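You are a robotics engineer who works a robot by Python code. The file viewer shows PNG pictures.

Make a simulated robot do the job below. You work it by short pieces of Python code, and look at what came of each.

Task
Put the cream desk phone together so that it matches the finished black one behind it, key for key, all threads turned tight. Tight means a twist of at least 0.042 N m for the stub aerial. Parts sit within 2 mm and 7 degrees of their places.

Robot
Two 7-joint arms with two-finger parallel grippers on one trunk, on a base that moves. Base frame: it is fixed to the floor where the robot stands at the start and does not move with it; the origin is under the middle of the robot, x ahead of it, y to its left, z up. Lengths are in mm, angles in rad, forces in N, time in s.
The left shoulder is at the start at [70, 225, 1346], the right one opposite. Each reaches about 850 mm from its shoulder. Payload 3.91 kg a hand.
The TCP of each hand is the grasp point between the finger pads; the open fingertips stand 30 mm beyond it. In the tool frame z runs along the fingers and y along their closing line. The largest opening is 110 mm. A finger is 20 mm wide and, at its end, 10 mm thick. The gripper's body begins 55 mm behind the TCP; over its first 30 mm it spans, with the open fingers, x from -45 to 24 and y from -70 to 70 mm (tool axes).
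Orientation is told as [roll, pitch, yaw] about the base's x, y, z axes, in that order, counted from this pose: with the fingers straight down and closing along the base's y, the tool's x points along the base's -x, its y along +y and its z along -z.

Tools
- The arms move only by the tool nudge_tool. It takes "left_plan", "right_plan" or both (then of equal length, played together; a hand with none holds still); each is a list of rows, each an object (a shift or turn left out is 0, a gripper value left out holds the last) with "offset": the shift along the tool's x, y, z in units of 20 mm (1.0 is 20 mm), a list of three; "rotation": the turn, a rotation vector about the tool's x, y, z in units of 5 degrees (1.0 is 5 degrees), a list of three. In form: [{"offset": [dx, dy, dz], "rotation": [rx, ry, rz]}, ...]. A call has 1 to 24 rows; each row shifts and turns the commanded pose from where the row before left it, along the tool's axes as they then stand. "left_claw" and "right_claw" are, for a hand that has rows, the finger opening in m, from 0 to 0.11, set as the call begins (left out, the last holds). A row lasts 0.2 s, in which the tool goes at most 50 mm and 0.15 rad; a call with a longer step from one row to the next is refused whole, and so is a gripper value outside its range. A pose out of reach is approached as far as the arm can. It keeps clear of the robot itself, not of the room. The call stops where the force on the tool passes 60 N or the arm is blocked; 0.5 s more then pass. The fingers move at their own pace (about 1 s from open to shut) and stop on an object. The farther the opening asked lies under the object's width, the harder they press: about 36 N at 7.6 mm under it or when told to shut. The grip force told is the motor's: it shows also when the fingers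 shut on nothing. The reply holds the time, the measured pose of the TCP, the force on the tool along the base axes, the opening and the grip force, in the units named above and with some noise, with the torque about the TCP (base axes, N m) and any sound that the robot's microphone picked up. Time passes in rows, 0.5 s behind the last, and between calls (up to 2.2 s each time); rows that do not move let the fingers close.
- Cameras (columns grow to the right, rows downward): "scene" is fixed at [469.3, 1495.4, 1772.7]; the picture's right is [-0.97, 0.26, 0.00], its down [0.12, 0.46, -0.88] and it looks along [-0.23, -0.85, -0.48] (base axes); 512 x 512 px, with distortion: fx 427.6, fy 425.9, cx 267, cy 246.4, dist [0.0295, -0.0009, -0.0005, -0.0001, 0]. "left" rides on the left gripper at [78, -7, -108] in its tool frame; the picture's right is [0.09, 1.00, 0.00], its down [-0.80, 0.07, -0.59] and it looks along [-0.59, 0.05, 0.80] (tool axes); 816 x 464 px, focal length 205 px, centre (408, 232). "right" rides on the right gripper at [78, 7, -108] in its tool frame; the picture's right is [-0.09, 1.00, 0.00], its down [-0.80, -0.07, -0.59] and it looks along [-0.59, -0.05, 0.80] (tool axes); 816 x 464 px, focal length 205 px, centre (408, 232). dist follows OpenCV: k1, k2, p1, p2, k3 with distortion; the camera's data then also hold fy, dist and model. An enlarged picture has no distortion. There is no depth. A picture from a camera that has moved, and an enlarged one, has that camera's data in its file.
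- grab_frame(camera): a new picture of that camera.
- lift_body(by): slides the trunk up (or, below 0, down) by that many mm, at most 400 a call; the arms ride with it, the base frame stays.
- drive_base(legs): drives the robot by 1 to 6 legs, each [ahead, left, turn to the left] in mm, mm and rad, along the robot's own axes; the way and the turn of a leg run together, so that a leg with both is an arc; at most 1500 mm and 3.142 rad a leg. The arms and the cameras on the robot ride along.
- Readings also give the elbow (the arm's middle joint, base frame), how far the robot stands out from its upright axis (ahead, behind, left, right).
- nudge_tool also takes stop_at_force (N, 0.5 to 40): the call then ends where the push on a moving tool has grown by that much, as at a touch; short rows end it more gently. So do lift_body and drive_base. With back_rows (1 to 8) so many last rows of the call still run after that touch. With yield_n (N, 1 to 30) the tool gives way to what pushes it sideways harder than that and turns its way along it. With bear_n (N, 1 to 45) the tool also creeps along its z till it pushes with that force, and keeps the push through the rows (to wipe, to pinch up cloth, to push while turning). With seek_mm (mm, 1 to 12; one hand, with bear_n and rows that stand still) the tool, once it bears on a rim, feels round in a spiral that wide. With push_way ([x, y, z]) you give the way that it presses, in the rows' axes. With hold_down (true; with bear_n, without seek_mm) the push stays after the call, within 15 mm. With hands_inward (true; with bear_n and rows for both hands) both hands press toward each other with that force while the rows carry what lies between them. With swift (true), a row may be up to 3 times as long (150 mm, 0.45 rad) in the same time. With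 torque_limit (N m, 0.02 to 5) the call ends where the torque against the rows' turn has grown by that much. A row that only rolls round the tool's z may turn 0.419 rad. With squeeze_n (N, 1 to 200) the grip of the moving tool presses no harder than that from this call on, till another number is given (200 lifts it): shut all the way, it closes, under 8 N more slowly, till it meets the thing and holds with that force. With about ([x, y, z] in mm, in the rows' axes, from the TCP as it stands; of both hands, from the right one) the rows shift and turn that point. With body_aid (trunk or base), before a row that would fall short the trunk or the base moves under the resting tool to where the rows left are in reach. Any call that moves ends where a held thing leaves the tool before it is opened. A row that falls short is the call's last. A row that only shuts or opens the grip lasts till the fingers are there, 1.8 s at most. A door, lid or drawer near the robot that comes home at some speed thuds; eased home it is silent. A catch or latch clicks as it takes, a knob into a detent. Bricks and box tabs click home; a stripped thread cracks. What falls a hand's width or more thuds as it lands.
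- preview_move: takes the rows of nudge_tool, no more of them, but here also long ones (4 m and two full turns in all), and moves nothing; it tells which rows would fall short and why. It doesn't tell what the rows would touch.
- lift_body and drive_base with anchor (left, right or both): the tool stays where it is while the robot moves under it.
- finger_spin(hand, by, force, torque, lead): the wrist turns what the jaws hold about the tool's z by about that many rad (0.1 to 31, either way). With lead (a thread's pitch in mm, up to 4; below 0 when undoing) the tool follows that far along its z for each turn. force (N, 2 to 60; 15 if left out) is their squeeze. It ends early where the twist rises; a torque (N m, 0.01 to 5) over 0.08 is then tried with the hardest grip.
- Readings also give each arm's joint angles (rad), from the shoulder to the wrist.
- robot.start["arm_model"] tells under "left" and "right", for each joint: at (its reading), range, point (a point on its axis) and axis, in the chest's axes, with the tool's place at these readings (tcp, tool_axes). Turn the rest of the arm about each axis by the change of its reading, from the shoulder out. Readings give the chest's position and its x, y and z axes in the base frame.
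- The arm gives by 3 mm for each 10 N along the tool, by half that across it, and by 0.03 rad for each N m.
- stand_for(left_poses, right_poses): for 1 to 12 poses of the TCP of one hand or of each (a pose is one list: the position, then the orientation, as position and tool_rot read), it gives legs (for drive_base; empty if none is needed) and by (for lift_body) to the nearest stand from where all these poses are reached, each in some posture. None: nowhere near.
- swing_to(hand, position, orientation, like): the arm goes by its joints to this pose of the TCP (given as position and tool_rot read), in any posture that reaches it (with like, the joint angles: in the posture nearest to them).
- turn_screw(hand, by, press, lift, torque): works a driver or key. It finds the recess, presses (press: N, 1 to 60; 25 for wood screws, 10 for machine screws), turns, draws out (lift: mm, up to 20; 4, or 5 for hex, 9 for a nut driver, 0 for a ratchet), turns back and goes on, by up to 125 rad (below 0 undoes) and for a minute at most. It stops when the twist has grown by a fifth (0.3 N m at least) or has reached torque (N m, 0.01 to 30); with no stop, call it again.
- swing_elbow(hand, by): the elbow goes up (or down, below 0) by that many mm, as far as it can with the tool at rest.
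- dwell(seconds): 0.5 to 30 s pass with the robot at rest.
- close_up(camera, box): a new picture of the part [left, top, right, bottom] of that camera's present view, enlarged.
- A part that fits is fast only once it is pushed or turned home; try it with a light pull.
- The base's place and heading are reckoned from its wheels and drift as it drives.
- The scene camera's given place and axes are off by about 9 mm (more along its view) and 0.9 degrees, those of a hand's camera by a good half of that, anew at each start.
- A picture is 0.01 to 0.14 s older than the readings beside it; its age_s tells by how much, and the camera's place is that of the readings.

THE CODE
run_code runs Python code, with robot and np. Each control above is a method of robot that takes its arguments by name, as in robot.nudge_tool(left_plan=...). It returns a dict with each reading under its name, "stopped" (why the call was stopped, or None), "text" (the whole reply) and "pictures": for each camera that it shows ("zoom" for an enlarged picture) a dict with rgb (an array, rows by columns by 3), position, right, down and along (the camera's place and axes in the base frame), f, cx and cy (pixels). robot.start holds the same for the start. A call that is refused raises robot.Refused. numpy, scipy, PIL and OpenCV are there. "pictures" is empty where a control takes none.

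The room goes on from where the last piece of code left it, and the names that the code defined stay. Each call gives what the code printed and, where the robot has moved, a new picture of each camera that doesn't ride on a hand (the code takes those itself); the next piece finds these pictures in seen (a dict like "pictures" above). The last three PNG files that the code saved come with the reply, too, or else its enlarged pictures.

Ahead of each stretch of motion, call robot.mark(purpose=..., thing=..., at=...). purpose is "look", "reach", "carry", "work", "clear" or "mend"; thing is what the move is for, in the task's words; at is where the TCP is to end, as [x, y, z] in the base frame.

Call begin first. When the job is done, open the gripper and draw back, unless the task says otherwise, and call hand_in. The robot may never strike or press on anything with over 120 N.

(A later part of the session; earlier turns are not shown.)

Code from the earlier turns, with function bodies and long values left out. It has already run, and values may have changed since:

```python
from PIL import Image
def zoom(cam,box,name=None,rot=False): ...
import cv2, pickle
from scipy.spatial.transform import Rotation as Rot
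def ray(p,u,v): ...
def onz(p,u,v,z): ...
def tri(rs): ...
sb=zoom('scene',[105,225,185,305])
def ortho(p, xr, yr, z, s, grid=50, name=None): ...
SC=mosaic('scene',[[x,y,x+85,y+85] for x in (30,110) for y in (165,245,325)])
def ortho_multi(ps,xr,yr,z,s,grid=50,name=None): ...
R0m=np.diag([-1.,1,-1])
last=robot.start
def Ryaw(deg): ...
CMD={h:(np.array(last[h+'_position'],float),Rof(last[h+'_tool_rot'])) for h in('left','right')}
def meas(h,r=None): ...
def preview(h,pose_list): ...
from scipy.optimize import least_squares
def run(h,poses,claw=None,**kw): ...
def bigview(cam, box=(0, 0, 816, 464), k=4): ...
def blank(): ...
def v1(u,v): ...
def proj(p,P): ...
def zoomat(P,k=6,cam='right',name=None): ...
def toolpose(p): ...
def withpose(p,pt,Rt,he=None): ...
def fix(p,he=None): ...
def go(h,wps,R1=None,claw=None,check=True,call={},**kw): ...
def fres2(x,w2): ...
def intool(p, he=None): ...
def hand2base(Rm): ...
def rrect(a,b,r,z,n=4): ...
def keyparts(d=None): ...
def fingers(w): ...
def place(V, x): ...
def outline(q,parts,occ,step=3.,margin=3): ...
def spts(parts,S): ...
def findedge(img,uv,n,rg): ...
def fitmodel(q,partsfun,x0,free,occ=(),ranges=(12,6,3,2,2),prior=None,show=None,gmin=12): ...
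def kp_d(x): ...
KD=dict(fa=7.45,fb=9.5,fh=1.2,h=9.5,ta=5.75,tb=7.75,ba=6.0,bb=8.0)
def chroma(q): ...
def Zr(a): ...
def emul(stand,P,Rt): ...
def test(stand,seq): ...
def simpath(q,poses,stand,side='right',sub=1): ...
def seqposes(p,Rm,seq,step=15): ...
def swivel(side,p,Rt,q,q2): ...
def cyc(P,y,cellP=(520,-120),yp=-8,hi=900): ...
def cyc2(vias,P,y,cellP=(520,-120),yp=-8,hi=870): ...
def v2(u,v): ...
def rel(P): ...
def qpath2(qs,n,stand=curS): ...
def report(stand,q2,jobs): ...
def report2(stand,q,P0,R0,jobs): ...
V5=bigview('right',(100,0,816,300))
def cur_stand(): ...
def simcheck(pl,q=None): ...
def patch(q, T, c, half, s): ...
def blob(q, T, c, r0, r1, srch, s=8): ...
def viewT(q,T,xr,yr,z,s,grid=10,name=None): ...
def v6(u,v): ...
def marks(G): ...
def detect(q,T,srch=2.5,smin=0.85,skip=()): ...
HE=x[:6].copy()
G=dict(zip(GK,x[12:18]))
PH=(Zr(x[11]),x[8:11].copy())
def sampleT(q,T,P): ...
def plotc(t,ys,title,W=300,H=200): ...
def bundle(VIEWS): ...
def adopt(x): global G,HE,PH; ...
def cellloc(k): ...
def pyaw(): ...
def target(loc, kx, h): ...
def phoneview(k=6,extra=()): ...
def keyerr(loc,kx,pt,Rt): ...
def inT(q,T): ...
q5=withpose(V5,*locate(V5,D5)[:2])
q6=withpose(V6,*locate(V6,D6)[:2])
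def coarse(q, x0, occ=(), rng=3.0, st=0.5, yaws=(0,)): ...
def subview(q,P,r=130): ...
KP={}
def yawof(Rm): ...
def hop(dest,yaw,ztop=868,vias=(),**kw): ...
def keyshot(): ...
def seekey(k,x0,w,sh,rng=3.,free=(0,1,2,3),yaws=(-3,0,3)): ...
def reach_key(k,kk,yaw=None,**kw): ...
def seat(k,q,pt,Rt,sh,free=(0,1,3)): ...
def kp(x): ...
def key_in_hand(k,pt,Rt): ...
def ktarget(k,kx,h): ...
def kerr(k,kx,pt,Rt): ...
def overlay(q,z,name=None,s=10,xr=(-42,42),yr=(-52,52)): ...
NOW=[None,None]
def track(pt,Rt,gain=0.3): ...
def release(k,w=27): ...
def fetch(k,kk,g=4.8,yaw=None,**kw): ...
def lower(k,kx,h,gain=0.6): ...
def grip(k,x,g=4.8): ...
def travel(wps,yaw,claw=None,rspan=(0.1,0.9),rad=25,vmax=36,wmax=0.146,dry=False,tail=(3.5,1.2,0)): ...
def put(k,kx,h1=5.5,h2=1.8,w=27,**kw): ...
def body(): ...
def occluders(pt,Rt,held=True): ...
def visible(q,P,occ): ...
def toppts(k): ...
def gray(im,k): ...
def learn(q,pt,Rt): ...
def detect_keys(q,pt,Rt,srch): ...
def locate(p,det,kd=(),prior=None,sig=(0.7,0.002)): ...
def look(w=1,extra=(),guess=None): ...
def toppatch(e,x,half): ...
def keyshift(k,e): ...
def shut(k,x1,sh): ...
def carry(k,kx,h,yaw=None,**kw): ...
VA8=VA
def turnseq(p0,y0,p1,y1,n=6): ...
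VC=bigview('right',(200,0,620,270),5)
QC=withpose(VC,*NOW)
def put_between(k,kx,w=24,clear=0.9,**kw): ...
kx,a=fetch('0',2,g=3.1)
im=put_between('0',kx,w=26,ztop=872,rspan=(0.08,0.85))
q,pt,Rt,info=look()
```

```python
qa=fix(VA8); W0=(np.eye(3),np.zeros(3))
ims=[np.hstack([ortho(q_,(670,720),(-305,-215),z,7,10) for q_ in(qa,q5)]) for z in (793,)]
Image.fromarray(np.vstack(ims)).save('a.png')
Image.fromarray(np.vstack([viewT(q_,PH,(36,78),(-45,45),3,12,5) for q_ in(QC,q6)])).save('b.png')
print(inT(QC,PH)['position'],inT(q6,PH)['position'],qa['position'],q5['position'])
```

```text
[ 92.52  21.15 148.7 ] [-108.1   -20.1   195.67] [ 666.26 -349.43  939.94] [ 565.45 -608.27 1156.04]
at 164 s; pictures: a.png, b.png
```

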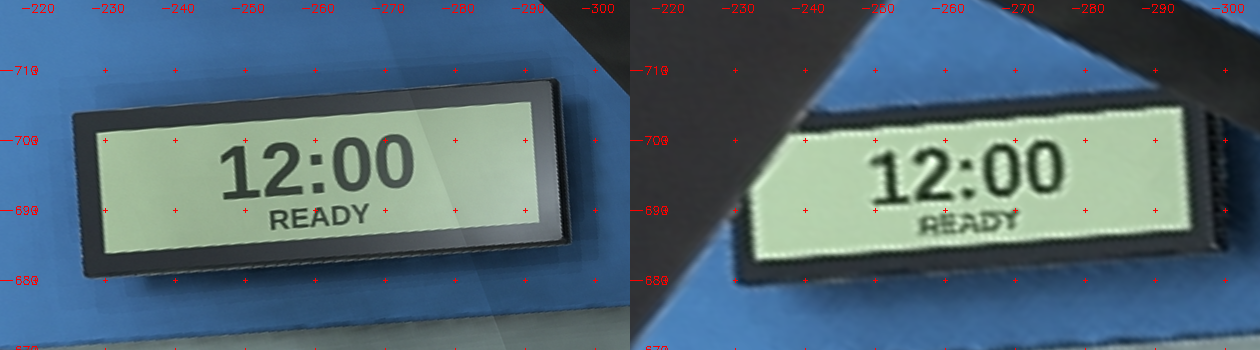

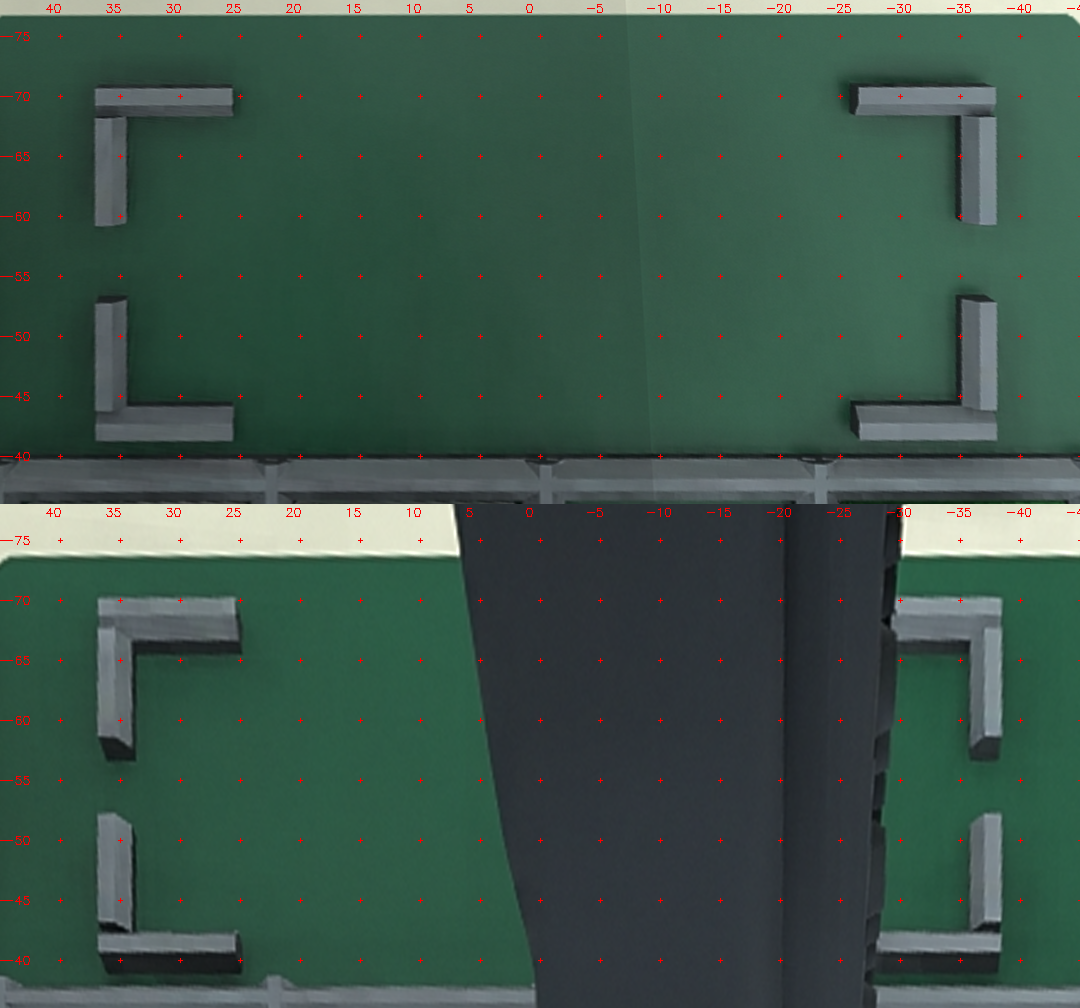

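```python
DISP=np.array([55.9,-0.62,0.]); DW=np.array([695.2,-259.0,790.4]); dyaw=4.0
gp=DW+Zr(np.radians(dyaw))@[0,-11.6,0]
robot.mark(purpose='reach',thing='display',at=[float(gp[0]),float(gp[1]),817.5])
r=hop(np.r_[gp[:2],DW[2]+30+9],dyaw+90,claw=35)
VD=bigview('right',(310,120,490,290),6)
Image.fromarray(VD['rgb'][::-1,::-1]).save('a.png')
```

```text
sim n 16 True mg 0.4 j 5 elb [  96. -240. -298.] q6@cam - end [ 0.44  0.14  0.    0.85 -0.44 -1.27 -1.28]
right pos [ 695.3 -269.9  826.9] err [-0.71  0.67 -2.5 ] rot err [1.92 1.14 4.39] F [-1.0, -0.9, 0.5] w 34.7 gf 0.0 stop None t 167.3
at 167 s; pictures: scene, a.png
```

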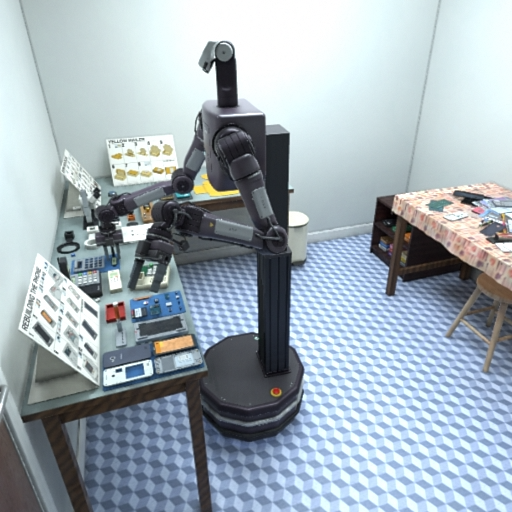

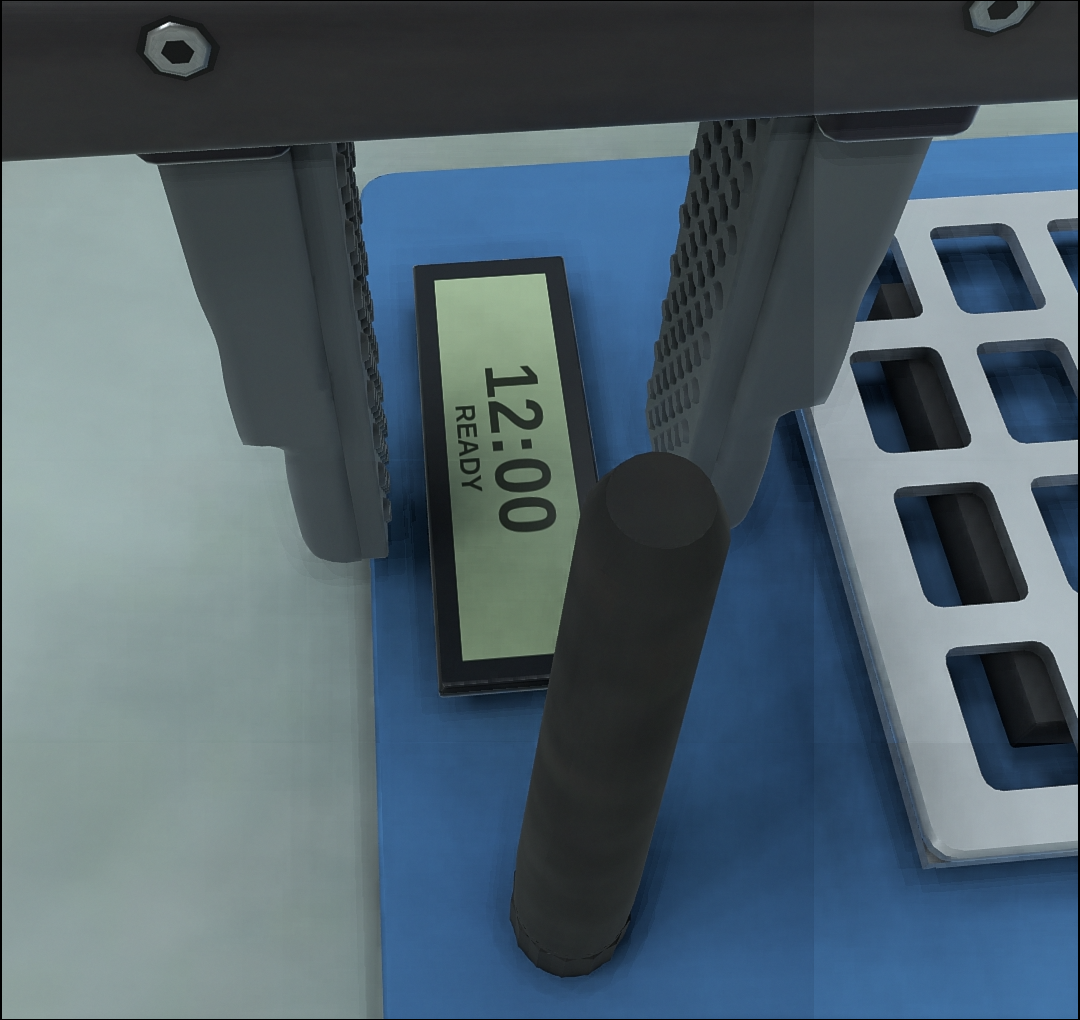

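```python
qd=intool(VD)
def vr(u,v,V=VD): return V['rgb'].shape[1]-u,V['rgb'].shape[0]-v
aer=np.array([onz(qd,*vr(u,v),0) for u,v in((570,500),(600,440),(700,440),(740,530),(640,960),(505,960))]); aer=np.vstack([aer,aer+[0,0,0.01]])
def dbox(x): return [place(np.vstack([rrect(x[5]-.2,x[6]-.2,.3,0,2),rrect(x[5],x[6],.5,-.25,2),rrect(x[5],x[6],.5,-x[4]+.25,2),rrect(x[5]-.2,x[6]-.2,.3,-x[4],2)]),x[:4])]
def lcd(x): return [place(np.vstack([rrect(x[4],x[5],.05,0,2),rrect(x[4],x[5],.05,-0.01,2)]),x[:4])]
sh=[]; c0=np.mean([onz(qd,*vr(u,v),-37.5) for u,v in((415,266),(563,257),(440,680),(628,668))],0); print(c0)
xd,*s_=fitmodel(qd,dbox,np.r_[c0,0,4,35,12],[0,1,2,3,4],fingers(35)+[aer],ranges=(10,5,3,2),show=sh,gmin=8); print(xd,s_)
xd2,*s_=fitmodel(qd,dbox,xd,[0,1,2,3,4,5],fingers(35)+[aer],ranges=(3,2),gmin=8); print(xd2,s_)
xl,*s_=fitmodel(qd,lcd,np.r_[xd[:4],31.8,8.9],[0,1,3,4,5],fingers(35)+[aer],ranges=(8,4,2),show=sh); print(xl,s_)
Image.fromarray(np.hstack([cv2.resize(a,(600,600)) for a in sh])).save('a.png')
pt,Rt=toolpose(VD); print(pt+Rt@R0m@xd[:3],meas('right')[0],CMD['right'][0])
```

```text
[ 10.68   0.6  -37.5 ]
[ 11.01   0.63 -38.18  -0.     4.57  35.    12.  ] [0.1430366340738768, 289, 0.9619377162629758]
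[-21.48   0.65 -39.54   0.    -5.28   5.47  12.  ] [0.2856167487046637, 208, 0.9519230769230769]
[ 10.76   0.68 -38.18  -0.    31.69   8.86] [0.09060602111062332, 261, 1.0]
[ 694.45 -258.6   790.32] [ 695.3 -269.9  826.9] [ 696.01 -270.57  829.4 ]
at 167 s; pictures: a.png
```

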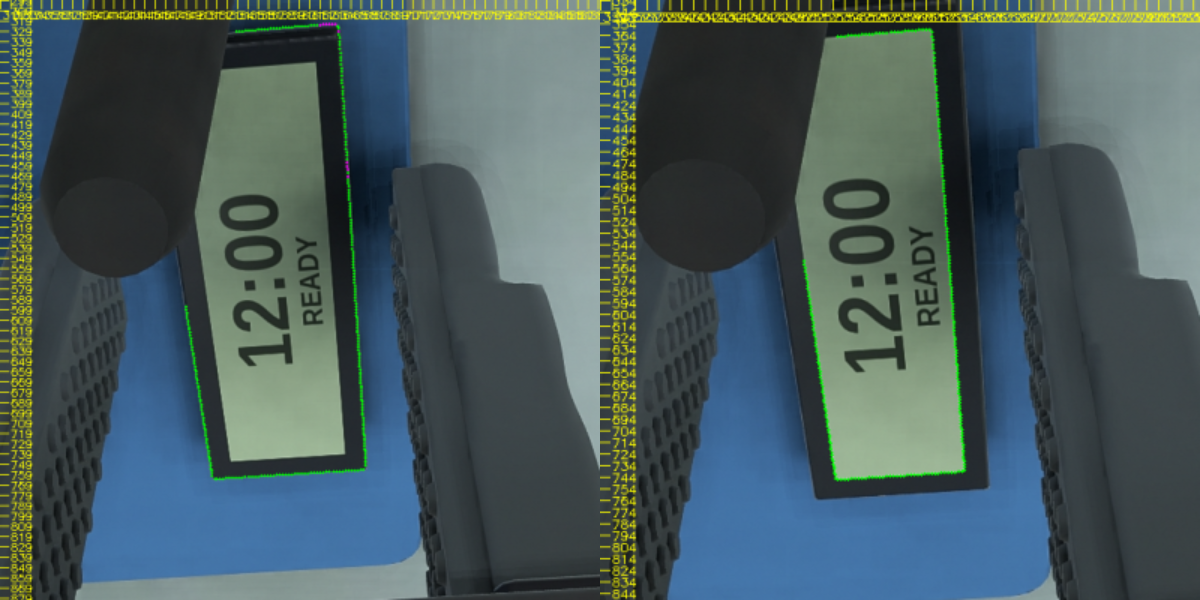

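```python
def seedisp(x0,w,occ=(),free=(0,1,2,3),rg=(10,5,3,2),sh=None):
    V=bigview('right',(330,150,466,290),6); q=intool(V)
    x,*s=fitmodel(q,lcd,np.r_[x0[:4],xl[4:6]],free,fingers(w)+list(occ),ranges=rg,show=sh,gmin=20); print('  display',x[:3],'yaw %.2f'%np.degrees(x[3]),np.round(s,2)); return x[:4],V
p0,R0=CMD['right']; Hh=R0@R0m; d=np.array([-0.3,0.4,xd[2]+30-3.0])
r=run('right',[(p0+Hh@(d*[1,1,0.45]),R0),(p0+Hh@(d*[1,1,0.88]),R0),(p0+Hh@d,R0)])
sh=[]; x1,V=seedisp([11.1,0.2,-27,0],35,sh=sh)
Image.fromarray(V['rgb'][::-1,::-1]).save('a.png')
```

```text
right pos [ 693.2 -272.4  814. ] err [-2.43 -1.5  -4.22] rot err [1.92 1.14 4.39] F [-0.2, 0.7, -0.1] w 34.7 gf 0.1 stop None t 168.2
  display [ 11.85  -0.86 -26.05] yaw -0.09 [  0.09 300.     0.99]
at 168 s; pictures: scene, a.png
```

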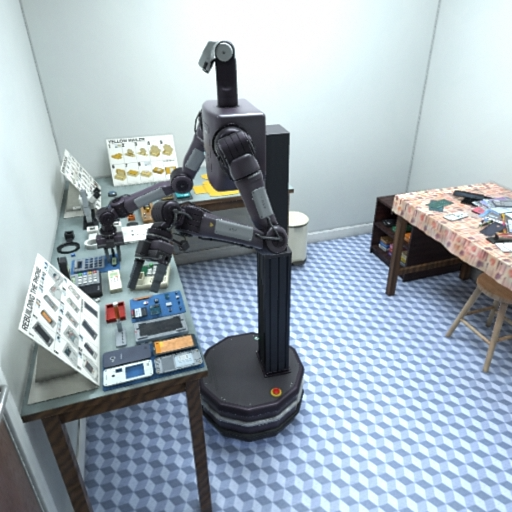

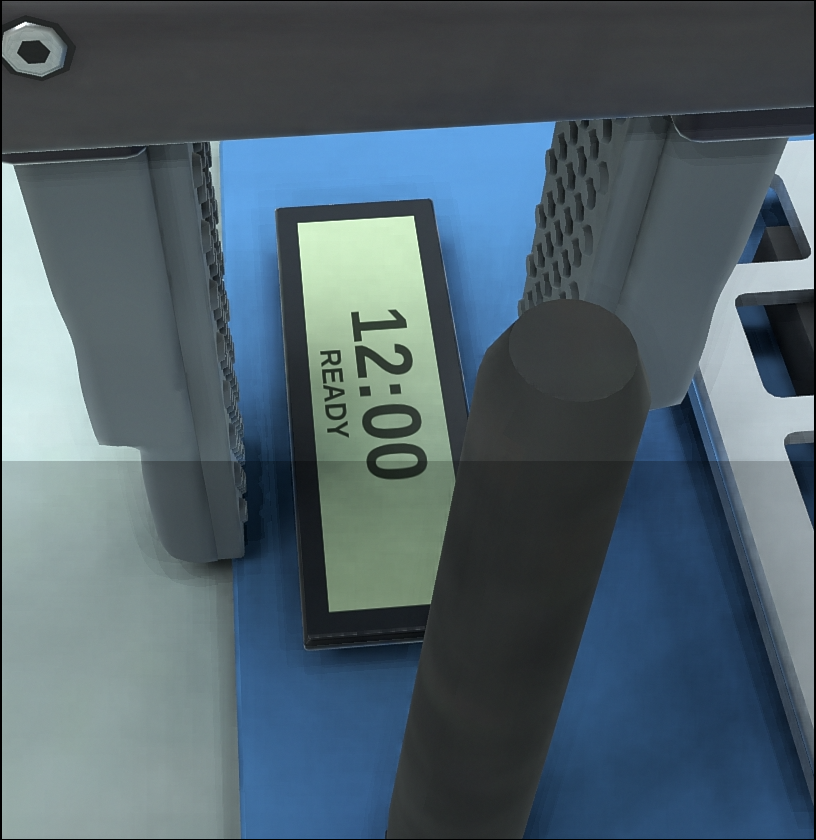

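```python
r=run('right',[CMD['right']],claw=0,squeeze_n=12)
assert 22.5<r['right_width']<25
xh,V=seedisp([11.85,0,-26.05,0],24,rg=(8,4,2))
def dpose(x): return np.r_[x[0],x[1],x[2]-4.0,x[3]-np.pi/2]
tp,tR=target(DISP,dpose(xh),6.5); print(tp,yawof(tR))
robot.mark(purpose='carry',thing='display',at=(tp-[0,0,3.5]).tolist())
r=hop(tp,yawof(tR),ztop=870)
q,pt,Rt,info=look(); track(pt,Rt)
xh,V=seedisp(xh,24,rg=(8,4,2))
print(keyerr(DISP,dpose(xh),pt,Rt))
Image.fromarray(V['rgb'][::-1,::-1]).save('a.png')
```

```text
right pos [ 694.1 -271.3  814.8] err [-1.53 -0.4  -3.42] rot err [ 8.27 -3.41  6.37] F [-0.6, -0.5, 0.3] w 23.3 gf 10.6 stop None t 169.9
  display [ 11.73  -0.15 -25.67] yaw -0.10 [  0.11 300.     0.96]
[ 566.01 -125.84  845.8 ] 82.37566987920982
  sim n 12 True mg 0.41 j 2 elb [  88. -224. -299.] q6@cam - end [-0.02  0.04 -0.25  1.48 -0.32 -1.45 -0.87]
right pos [ 564.1 -125.   845.3] err [-1.91  0.84 -0.5 ] rot err [6.87 6.14 0.29] F [0.2, -0.3, 0.0] w 23.3 gf 10.2 stop None t 172.6
  look [ 565.86 -126.2   845.36] yaw 82.3 {'n': (3, 7), 'rms': 1.2, 'd': [-0.7, 0.4, -0.2], 'sd': [0.07, 0.12, 0.2]} vs CMD [-0.15 -0.36 -0.44]
  display [ 11.75  -0.15 -25.66] yaw -0.08 [  0.1  347.     0.96]
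(array([-0.27, -0.16,  6.14]), array([ 0.38,  0.36, -0.1 ]))
at 173 s; pictures: scene, a.png
```

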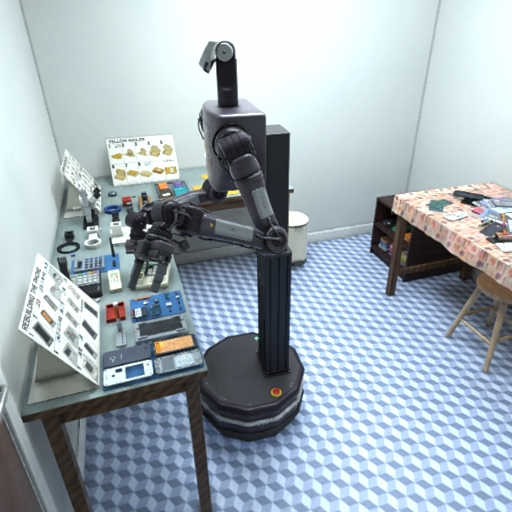

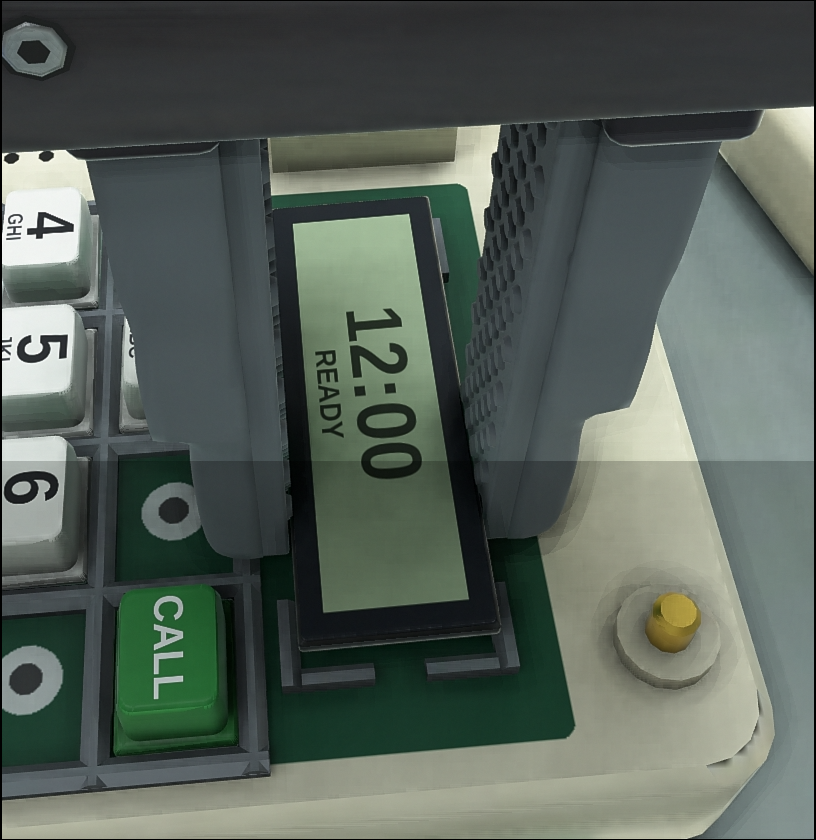

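```python
p0,R0=CMD['right']; tp=p0+PH[0]@[0.15,0.1,-2.7]
r=run('right',[((p0+tp)/2,R0),(tp,R0)])
q,pt,Rt,info=look(); d,e=keyerr(DISP,dpose(xh),pt,Rt); print(d,e,'tips',pt[2]-30-PH[1][2])
assert np.abs(d[:2]).max()<0.9 and r['right_force'][2]<3
robot.mark(purpose='clear',thing='display',at=tp.tolist())
r=run('right',[CMD['right']],claw=32)
q,pt,Rt,info=look(); track(pt,Rt)
x_,V=seedisp([xh[0],0,xh[2]-3.2,0],32,rg=(12,6,3,2)); print(keyerr(DISP,dpose(x_),pt,Rt))
Image.fromarray(V['rgb'][::-1,::-1]).save('a.png')
```

```text
right pos [ 564.5 -125.6  842.4] err [-1.63  0.27 -0.57] rot err [6.88 6.14 0.93] F [-0.7, 0.0, 0.6] w 23.3 gf 11.2 stop None t 173.3
  look [ 565.71 -126.15  842.4 ] yaw 82.3 {'n': (3, 7), 'rms': 1.2, 'd': [0.5, 0.1, -0.3], 'sd': [0.07, 0.11, 0.2]} vs CMD [-0.41 -0.28 -0.57]
[-0.4  -0.15  3.17] [ 0.34  0.33 -0.1 ] tips 2.759422704378153
right pos [ 564.6 -125.5  842.4] err [-1.53  0.37 -0.57] rot err [4.89 6.41 0.92] F [0.1, 0.2, 1.0] w 32.4 gf 0.1 stop None t 174.1
  look [ 565.77 -126.05  842.31] yaw 82.3 {'n': (2, 7), 'rms': 1.3, 'd': [0.5, 0.2, -0.4], 'sd': [0.09, 0.14, 0.28]} vs CMD [-0.36 -0.19 -0.66]
  display [ 13.77  -0.59 -33.39] yaw -0.18 [  0.09 334.     1.  ]
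(array([-0.01,  1.94, -4.66]), array([ 0.23,  0.4 , -0.19]))
at 174 s; pictures: scene, a.png
```

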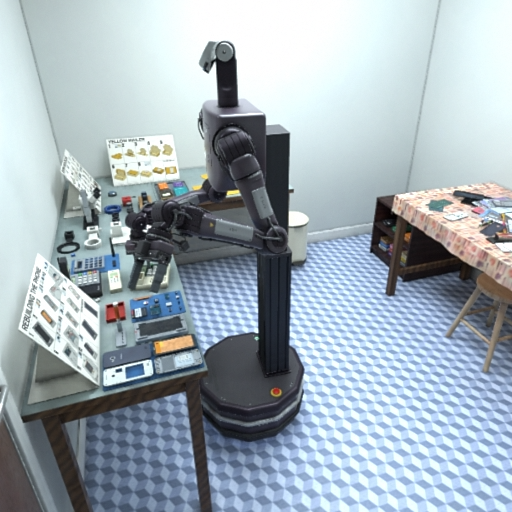

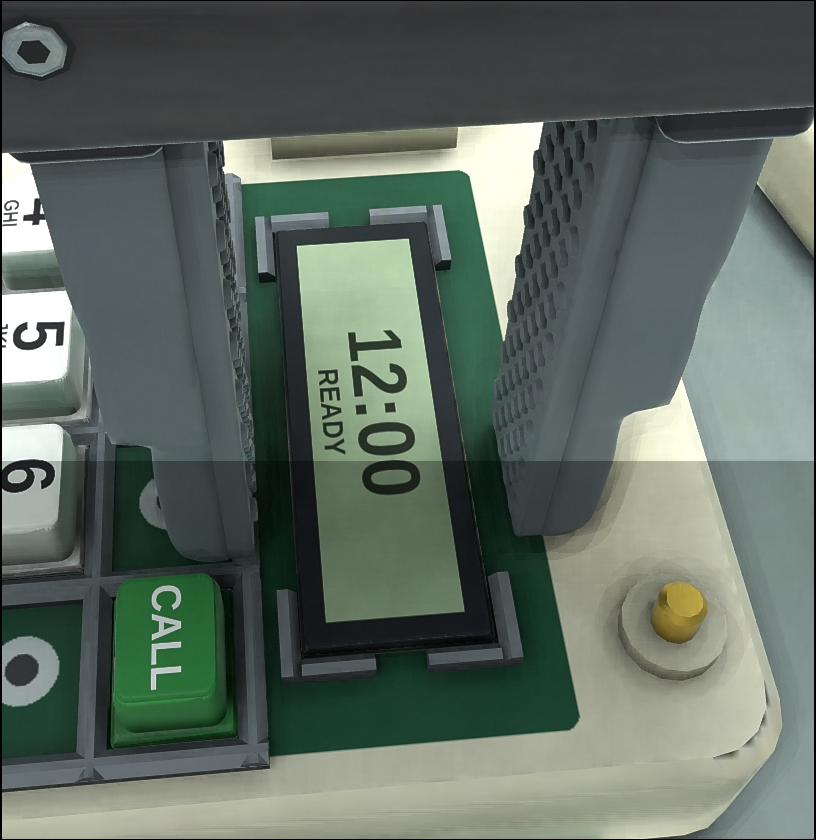

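```python
qq=inT(withpose(V,pt,Rt),PH); VDS=withpose(V,pt,Rt)
for z in (3,3.5,4):
    x_,*s_=fitmodel(qq,lcd,[55.9,-1,z,np.pi/2,30.8,8.6],[0,1,3,4,5],[],ranges=(10,6,3,2),gmin=20); print(z,x_,np.degrees(x_[3]),s_)
viewT(VDS,PH,(36,76),(-45,45),2.5,12,5,'a.png')
# surroundings of the 9 key, in the present odometry
def v5(u,v): return ray(q5,2864-2*u,1200-2*v)
def hit(o_d,z): o,d=o_d; return o+d*(z-o[2])/d[2]
K9=hit(v5(1007,264),790); print('9',K9)
ortho(q5,(680,900),(-800,-520),780.5,4,20,'b.png');
```

```text
3 [55.62 -1.11  3.    1.57 30.96  8.64] 89.77981095199176 [0.07909123134037263, 334, 1.0]
3.5 [55.58 -1.45  3.5   1.57 30.85  8.61] 89.77988305167156 [0.07946737482087476, 334, 1.0]
4 [55.55 -1.78  4.    1.57 30.75  8.58] 89.77988126004789 [0.07922413576041629, 334, 1.0]
9 [ 778.99 -626.44  790.  ]
at 174 s; pictures: a.png, b.png
```

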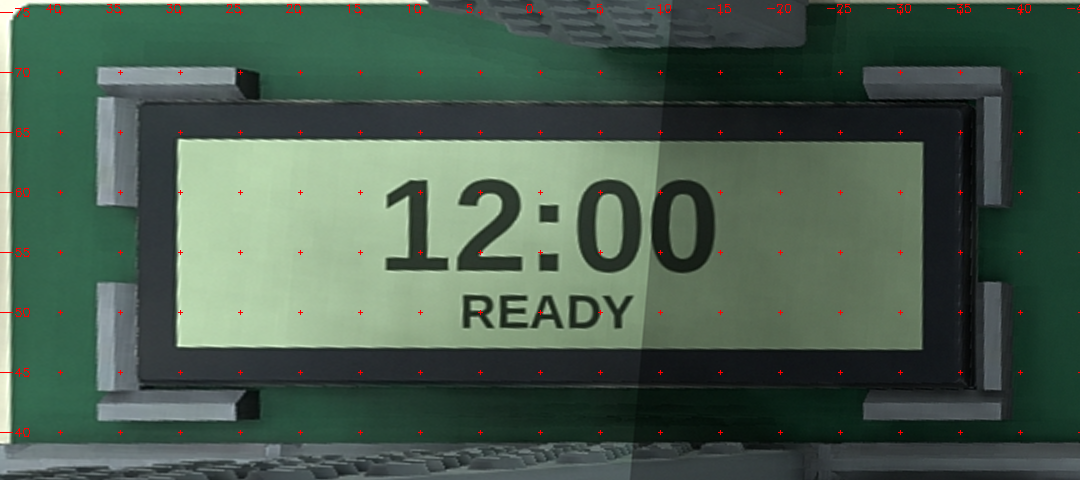

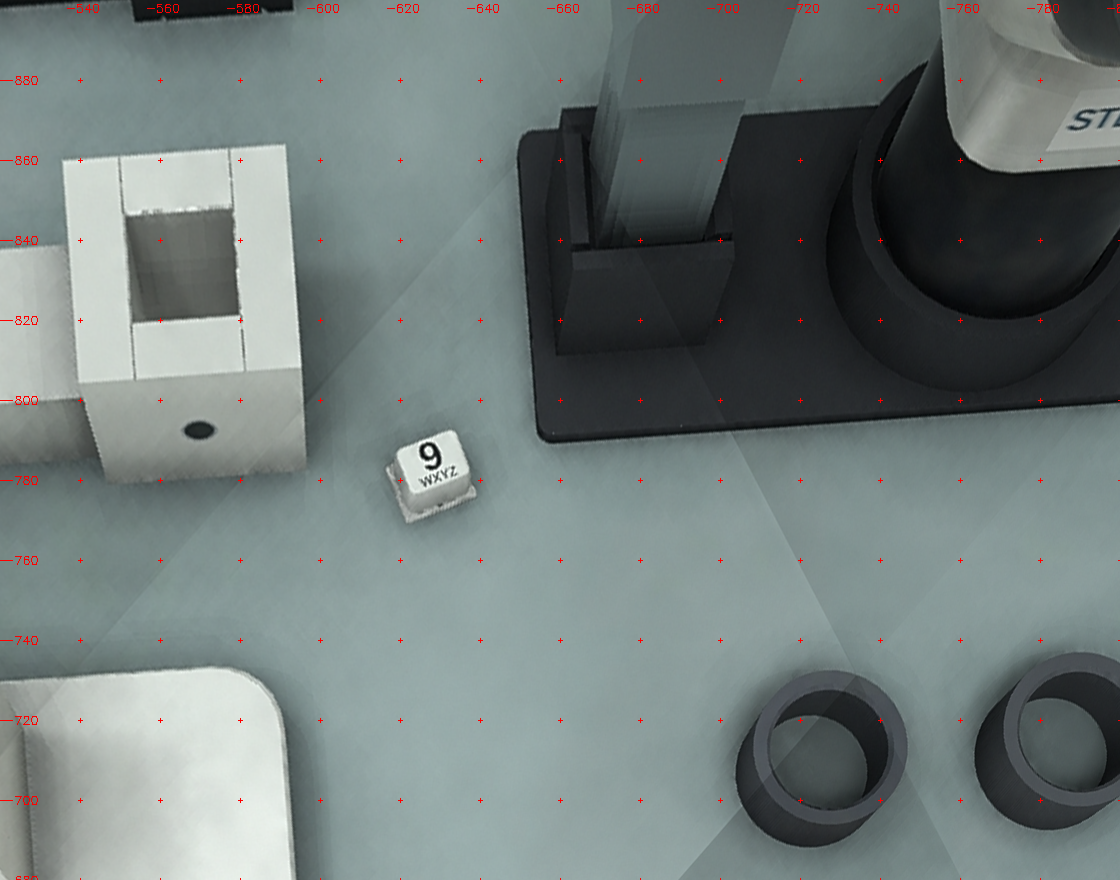

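```python
sA=zoom('scene',[84,290,114,320]); sB=zoom('scene',[62,244,86,268])
gl=robot.grab_frame(camera='left')['pictures']['left']; print(proj(gl,[745,20,790]))
l3=zoomat([745,20,790],6,'left')
Image.fromarray(np.hstack([sA['rgb'],sB['rgb'],cv2.resize(l3['rgb'][::-1,::-1][:,176:640],(512,512))])).save('a.png')
im=V5['rgb'][::-1,::-1][150:900,1800:2864]; Image.fromarray(np.ascontiguousarray(im)).save('b.png')
s=zoom('scene',[122,215,202,295],'c.png')
```

```text
[-1644.16  -511.45]
at 174 s; pictures: a.png, b.png, c.png
```

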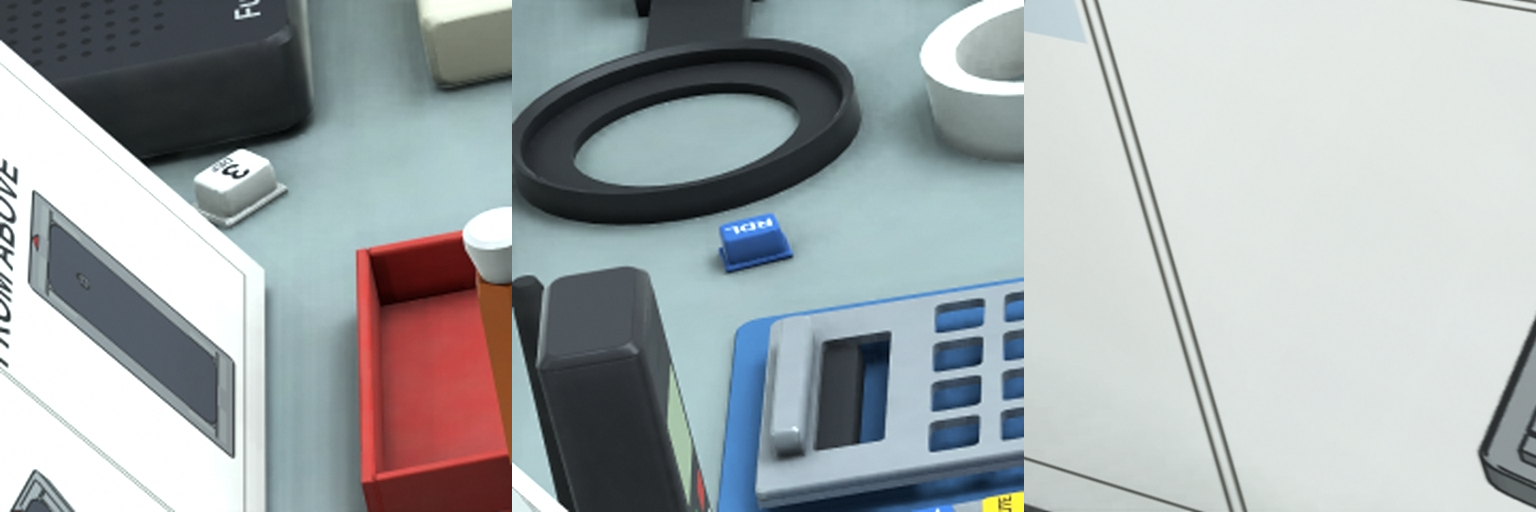

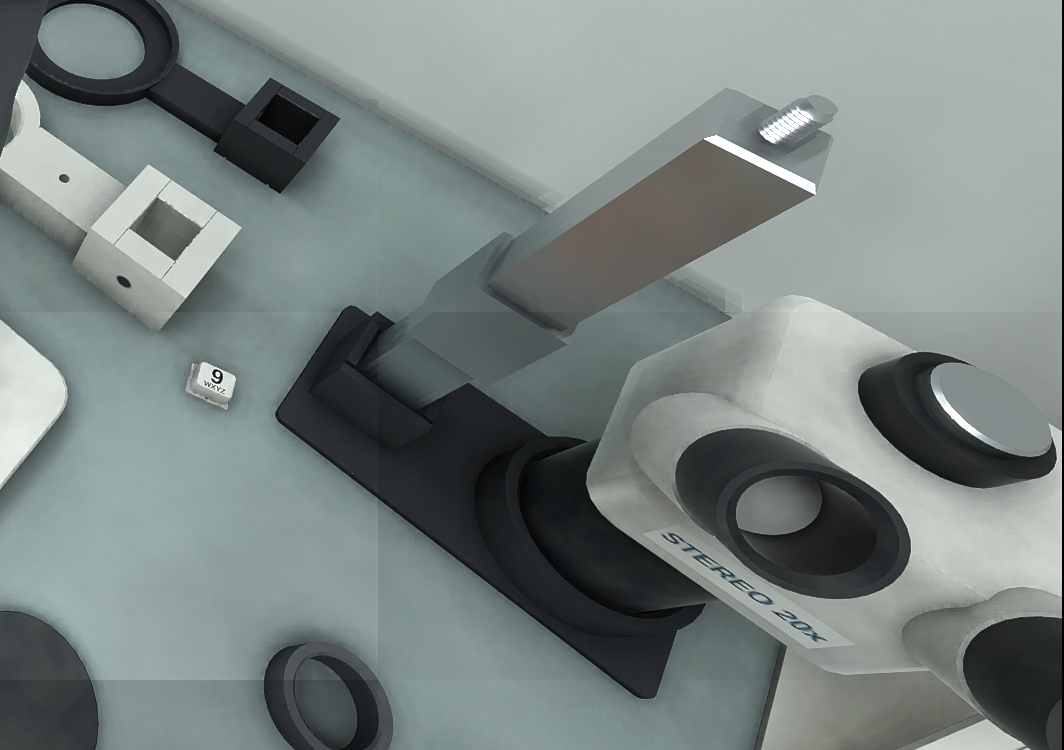

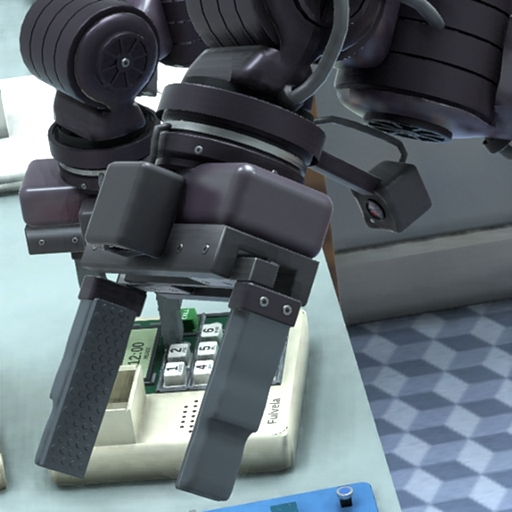

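```python
def top(k): return KP[k][:3]+[0,0,9.6]
sL=zoom('scene',[50,185,130,265]); s9=zoom('scene',[84,212,118,246])
qa=fix(VA8); AER=tri([ray(qa,409,597),ray(fix(VD),*vr(661,500))]); print('aerial top',AER)
OB=[(top('5'),sb,375,218),(top('0'),sb,378,167),(top('MUTE'),sb,369,112),(top('7'),sb,324,208),(top('#'),sb,177,140),(top('6'),sb,281,132),(top('4'),sb,254,165),(top('2'),sb,237,215),(top('8'),sb,142,216),(top('CALL'),sb,173,257),
    (K9,s9,242,245),(AER[0],sb,35,80),(PH[0]@[0.45,76.88,0]+PH[1],sb,320,351),(PH[0]@[-27.7,33.6,0]+PH[1],sb,370,312),(PH[0]@[27.7,-33.6,0]+PH[1],sb,295,263)]
def scfix(p,x):
    Rc=Rot.from_rotvec(x[3:]).as_matrix(); return dict(p,position=p['position']+x[:3],right=Rc@p['right'],down=Rc@p['down'],along=Rc@p['along'])
def f(x): return np.r_[np.concatenate([(proj(scfix(p,x),P)-[u,v])*2730/p['f']/1.5 for P,p,u,v in OB]),x[:3]/15,x[3:]/0.02]
s=least_squares(f,np.zeros(6),loss='soft_l1',x_scale=[1,1,1,.001,.001,.001]); SCX=s.x; print(SCX[:3],SCX[3:]*1000,s.fun.round(1))
SCf=[scfix(p,SCX) for p in SC]
A=ortho(scfix(sA,SCX),(715,775),(-15,50),790,8,10); B=ortho(scfix(sB,SCX),(850,910),(-410,-345),790,8,10)
Image.fromarray(np.hstack([A,B])).save('a.png')
ortho_multi(SCf,(600,960),(-460,100),780.5,2.4,50,'b.png');
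```

```text
aerial top (array([ 699.86, -320.7 ,  883.14]), [0.0, 0.0])
[-9.87  4.65 -4.61] [0.63 2.36 2.  ] [ 0.4 -0.2 -0.4  0.1 -0.7  0.1 -0.2 -0.4  0.1 -0.2 -0.2 -0.2 -0.4  0.  -0.2 -0.2  0.1  0.2 -0.1 -0.8  0.7  0.9 -0.2 -1.2  0.   0.4  0.6  0.5  0.5  1.2 -0.7
  0.3 -0.3  0.   0.1  0.1]
at 174 s; pictures: a.png, b.png
```

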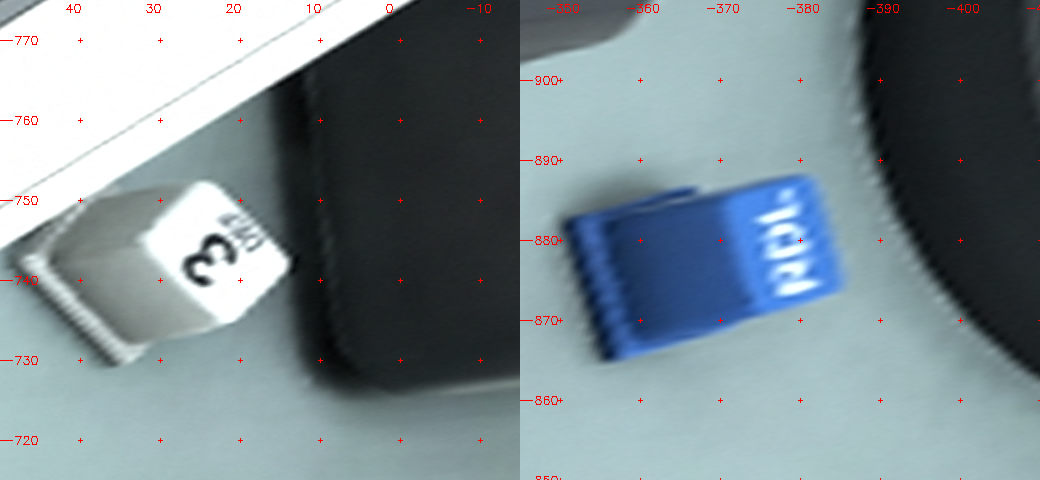

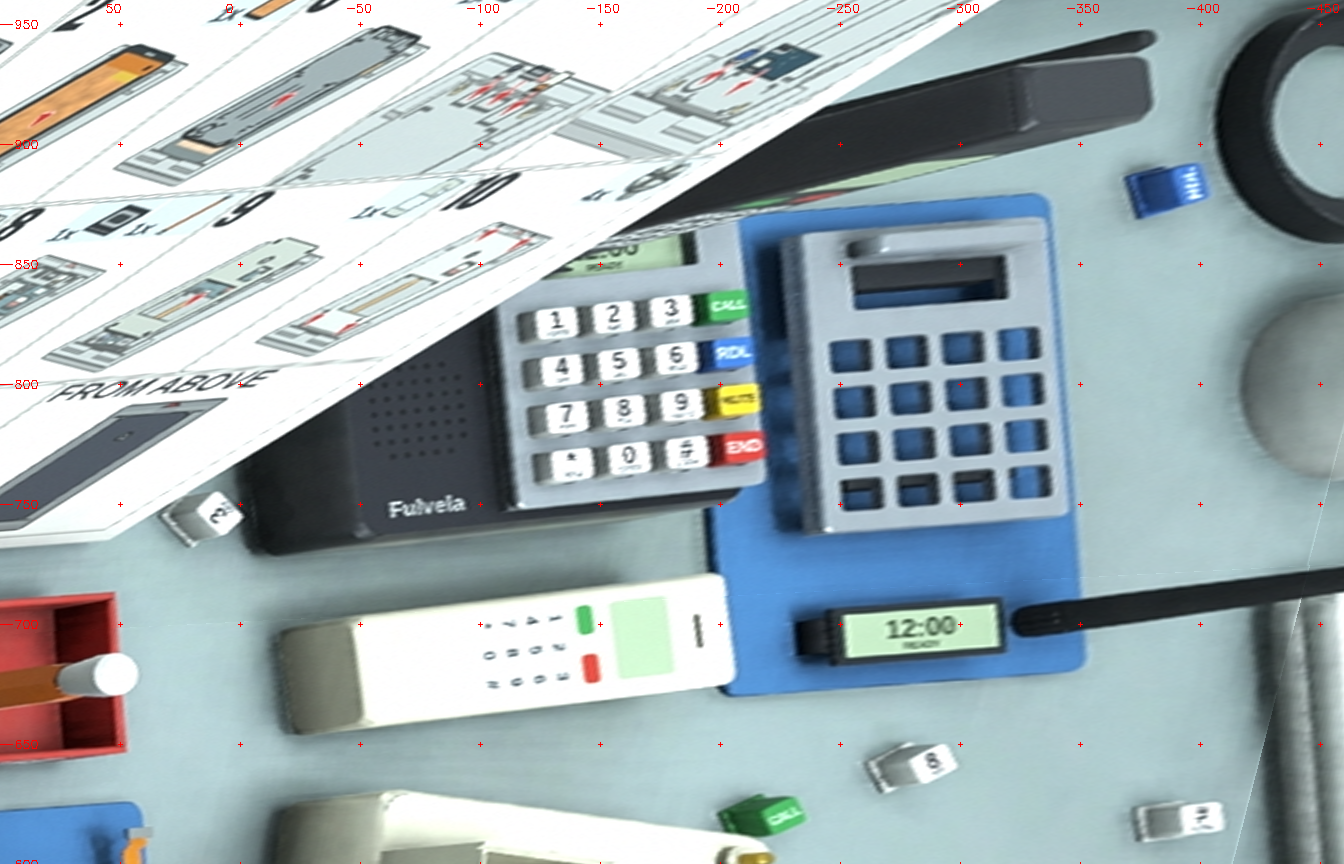

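```python
def Rlean(yaw,lean):   # lean>0: the hand's top leans toward its camera side
    return Ryaw(yaw)@Rot.from_rotvec([0,-np.radians(lean),0]).as_matrix()
print(Rlean(0,10)[:,2])
def cw(k): return PH[0]@cellloc(k)+PH[1]
def at(P,z): return (P[0],P[1],z)
R9=Rlean(-68,9); R9p=Rlean(-98,9)
jobsF=[('RDL',[((880,-378,862),15),((880,-378,817),15),((880,-378,868),15),((700,-190,868),-40),(at(cw('RDL'),868),-98),(at(cw('RDL'),850),-98),(at(cw('RDL'),868),-98)]),
 ('9',[((700,-190,868),-90),((790,-400,868),-80),((775,-600,868),R9),((777,-622,817),R9),((775,-600,872),R9),((790,-400,872),R9),((700,-190,872),R9p),(at(cw('9'),872),R9p),(at(cw('9'),850),R9p),(at(cw('9'),868),R9p)]),
 ('3',[((680,-100,868),0),((743,23,862),45),((743,23,817),45),((743,23,868),45),((680,-100,868),0),(at(cw('3'),868),-98),(at(cw('3'),850),-98),(at(cw('3'),868),-98)]),
 ('plate',[((700,-190,868),-90),((855,-270,868),-86),((855,-270,830),-86),((855,-270,880),-86),((590,-117,880),-98),((590,-117,850),-98)])]
def stand_at(S,h,z): c=np.array(S)-Zr(h)[:2,:2]@[70,-222]; return (c[0],c[1],h,z)
qn=np.array(last['right_joint angles']); b=cur_stand()
for S,h,z in (((385,-282),0.45,1365),((385,-260),0.4,1360),((400,-270),0.5,1365)):
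    st=stand_at(S,h,z); print(np.round(st,2))
    P0=Zr(h-b[2])@(np.r_[CMD['right'][0][:2],0]-[b[0],b[1],0])+[st[0],st[1],875-30]
    report2(st,qn,P0,Ryaw(82+np.degrees(h)),jobsF); print('   hand after drive',P0)
blank()
```

```text
[ 0.17  0.   -0.98]
[ 225.41 -112.55    0.45 1365.  ]
     RDL True mg 0.0 j 5 elb [ -59. -205. -272.] q4 0.84 q6@cam -1.61 end [-0.4   0.19 -0.62  1.99  1.47 -1.5   1.33]
       9 True mg 0.05 j 5 elb [  73. -238. -299.] q4 0.88 q6@cam -1.6 end [-0.    0.49 -1.15  1.92  1.34 -1.8   1.99]
       3 True mg 0.0 j 5 elb [ 180. -183. -274.] q4 1.04 q6@cam -1.62 end [-0.27  0.23 -0.68  1.92  1.47 -1.58  1.4 ]
   plate True mg 0.04 j 5 elb [  21. -220. -296.] q4 0.99 q6@cam - end [-0.21  0.02 -0.43  1.76  1.4  -1.5   1.19]
   hand after drive [657.43 -39.95 845.  ]
[ 234.07  -82.78    0.4  1360.  ]
     RDL True mg 0.0 j 5 elb [ -75. -210. -265.] q4 0.83 q6@cam -1.63 end [-0.46  0.2  -0.58  2.05  1.47 -1.48  1.25]
       9 True mg 0.04 j 5 elb [  71. -244. -299.] q4 0.8 q6@cam -1.63 end [-0.03  0.54 -1.17  1.98  1.34 -1.78  1.97]
       3 True mg 0.0 j 5 elb [ 164. -184. -281.] q4 1.13 q6@cam -1.64 end [-0.32  0.26 -0.67  1.98  1.47 -1.58  1.35]
   plate True mg 0.03 j 5 elb [  13. -233. -295.] q4 1.0 q6@cam - end [-0.24  0.06 -0.45  1.81  1.43 -1.53  1.14]
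   hand after drive [669.19 -31.87 845.  ]
[ 232.14 -108.74    0.5  1365.  ]
     RDL True mg 0.0 j 5 elb [ -81. -186. -259.] q4 0.92 q6@cam -1.61 end [-0.5   0.09 -0.5   2.04  1.47 -1.41  1.23]
       9 True mg 0.03 j 5 elb [  57. -237. -299.] q4 0.9 q6@cam -1.62 end [-0.07  0.52 -1.12  1.96  1.35 -1.77  2.02]
       3 True mg 0.0 j 5 elb [ 162. -193. -282.] q4 1.14 q6@cam -1.61 end [-0.36  0.2  -0.6   1.97  1.47 -1.53  1.37]
   plate True mg 0.05 j 5 elb [   0. -218. -293.] q4 1.07 q6@cam - end [-0.28  0.01 -0.37  1.82  1.36 -1.48  1.21]
   hand after drive [660.   -14.63 845.  ]
at 174 s; pictures: a.png
```

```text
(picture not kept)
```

```python
J={k:v for k,v in jobsF}
jobsF=[('3',J['3'][1:]),('9',J['9']),('RDL',[((700,-190,868),-40)]+J['RDL']),('plate',J['plate'])]
def test2(st,seq,start):
    p,Rm=CMD['right']; pl=[(p+[0,0,45],Rm)]+[emul(st,P,Ryaw(y) if np.isscalar(y) else y) for P,y in seq]
    return preview('right',pl)['text'][:200]
for S,h,z in (((400,-270),0.45,1395),((400,-260),0.38,1395)):
    st=stand_at(S,h,z); print(np.round(st,2))
    P0=Zr(h-b[2])@(np.r_[CMD['right'][0][:2],0]-[b[0],b[1],0])+[st[0],st[1],885]
    report2(st,qn,P0,Ryaw(82+np.degrees(h)),jobsF); print('   hand after drive',P0)
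    print(test2(st,jobsF[0][1]+jobsF[1][1],0)); print(test2(st,jobsF[0][1][3:]+jobsF[2][1]+jobsF[3][1],0))
blank()
```

```text
[ 240.41 -100.55    0.45 1395.  ]
       3 True mg 0.1 j 2 elb [ -55. -129. -259.] q4 1.02 q6@cam -1.53 end [-0.48 -0.24 -0.29  1.89  1.29 -1.22  1.04]
       9 True mg 0.0 j 5 elb [ -33. -159. -276.] q4 0.76 q6@cam -1.5 end [-0.14  0.39 -1.04  1.83  1.47 -1.66  1.77]
     RDL True mg 0.02 j 5 elb [ -85. -131. -243.] q4 0.76 q6@cam -1.52 end [-0.61 -0.23 -0.28  1.97  1.16 -1.2   1.14]
   plate True mg 0.15 j 5 elb [ -66. -161. -263.] q4 0.99 q6@cam - end [-0.34 -0.19 -0.22  1.75  1.13 -1.3   1.2 ]
   hand after drive [672.43 -27.95 885.  ]
every row is in reach
every row is in reach
[ 252.65  -79.8     0.38 1395.  ]
       3 True mg 0.12 j 2 elb [ -65. -134. -255.] q4 1.05 q6@cam -1.53 end [-0.52 -0.22 -0.32  1.91  1.26 -1.21  1.03]
       9 True mg 0.0 j 5 elb [ -43. -163. -273.] q4 0.71 q6@cam -1.5 end [-0.15  0.4  -1.08  1.85  1.47 -1.63  1.74]
     RDL True mg 0.03 j 5 elb [ -94. -136. -239.] q4 0.75 q6@cam -1.52 end [-0.65 -0.21 -0.29  1.99  1.12 -1.19  1.12]
   plate True mg 0.17 j 5 elb [ -75. -165. -259.] q4 0.99 q6@cam - end [-0.37 -0.17 -0.26  1.77  1.11 -1.3   1.18]
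   hand after drive [688.7  -37.59 885.  ]
every row is in reach
every row is in reach
at 174 s; pictures: scene, a.png
```

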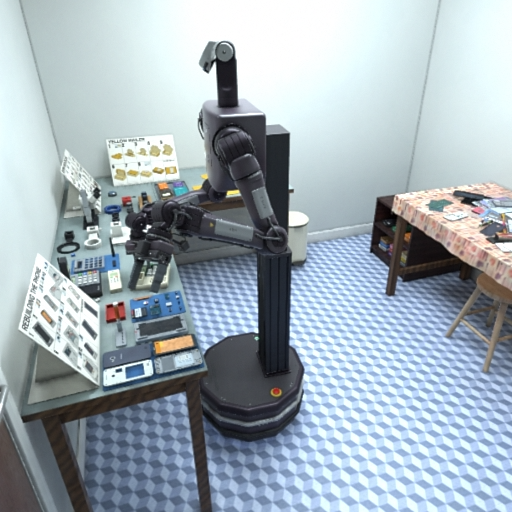

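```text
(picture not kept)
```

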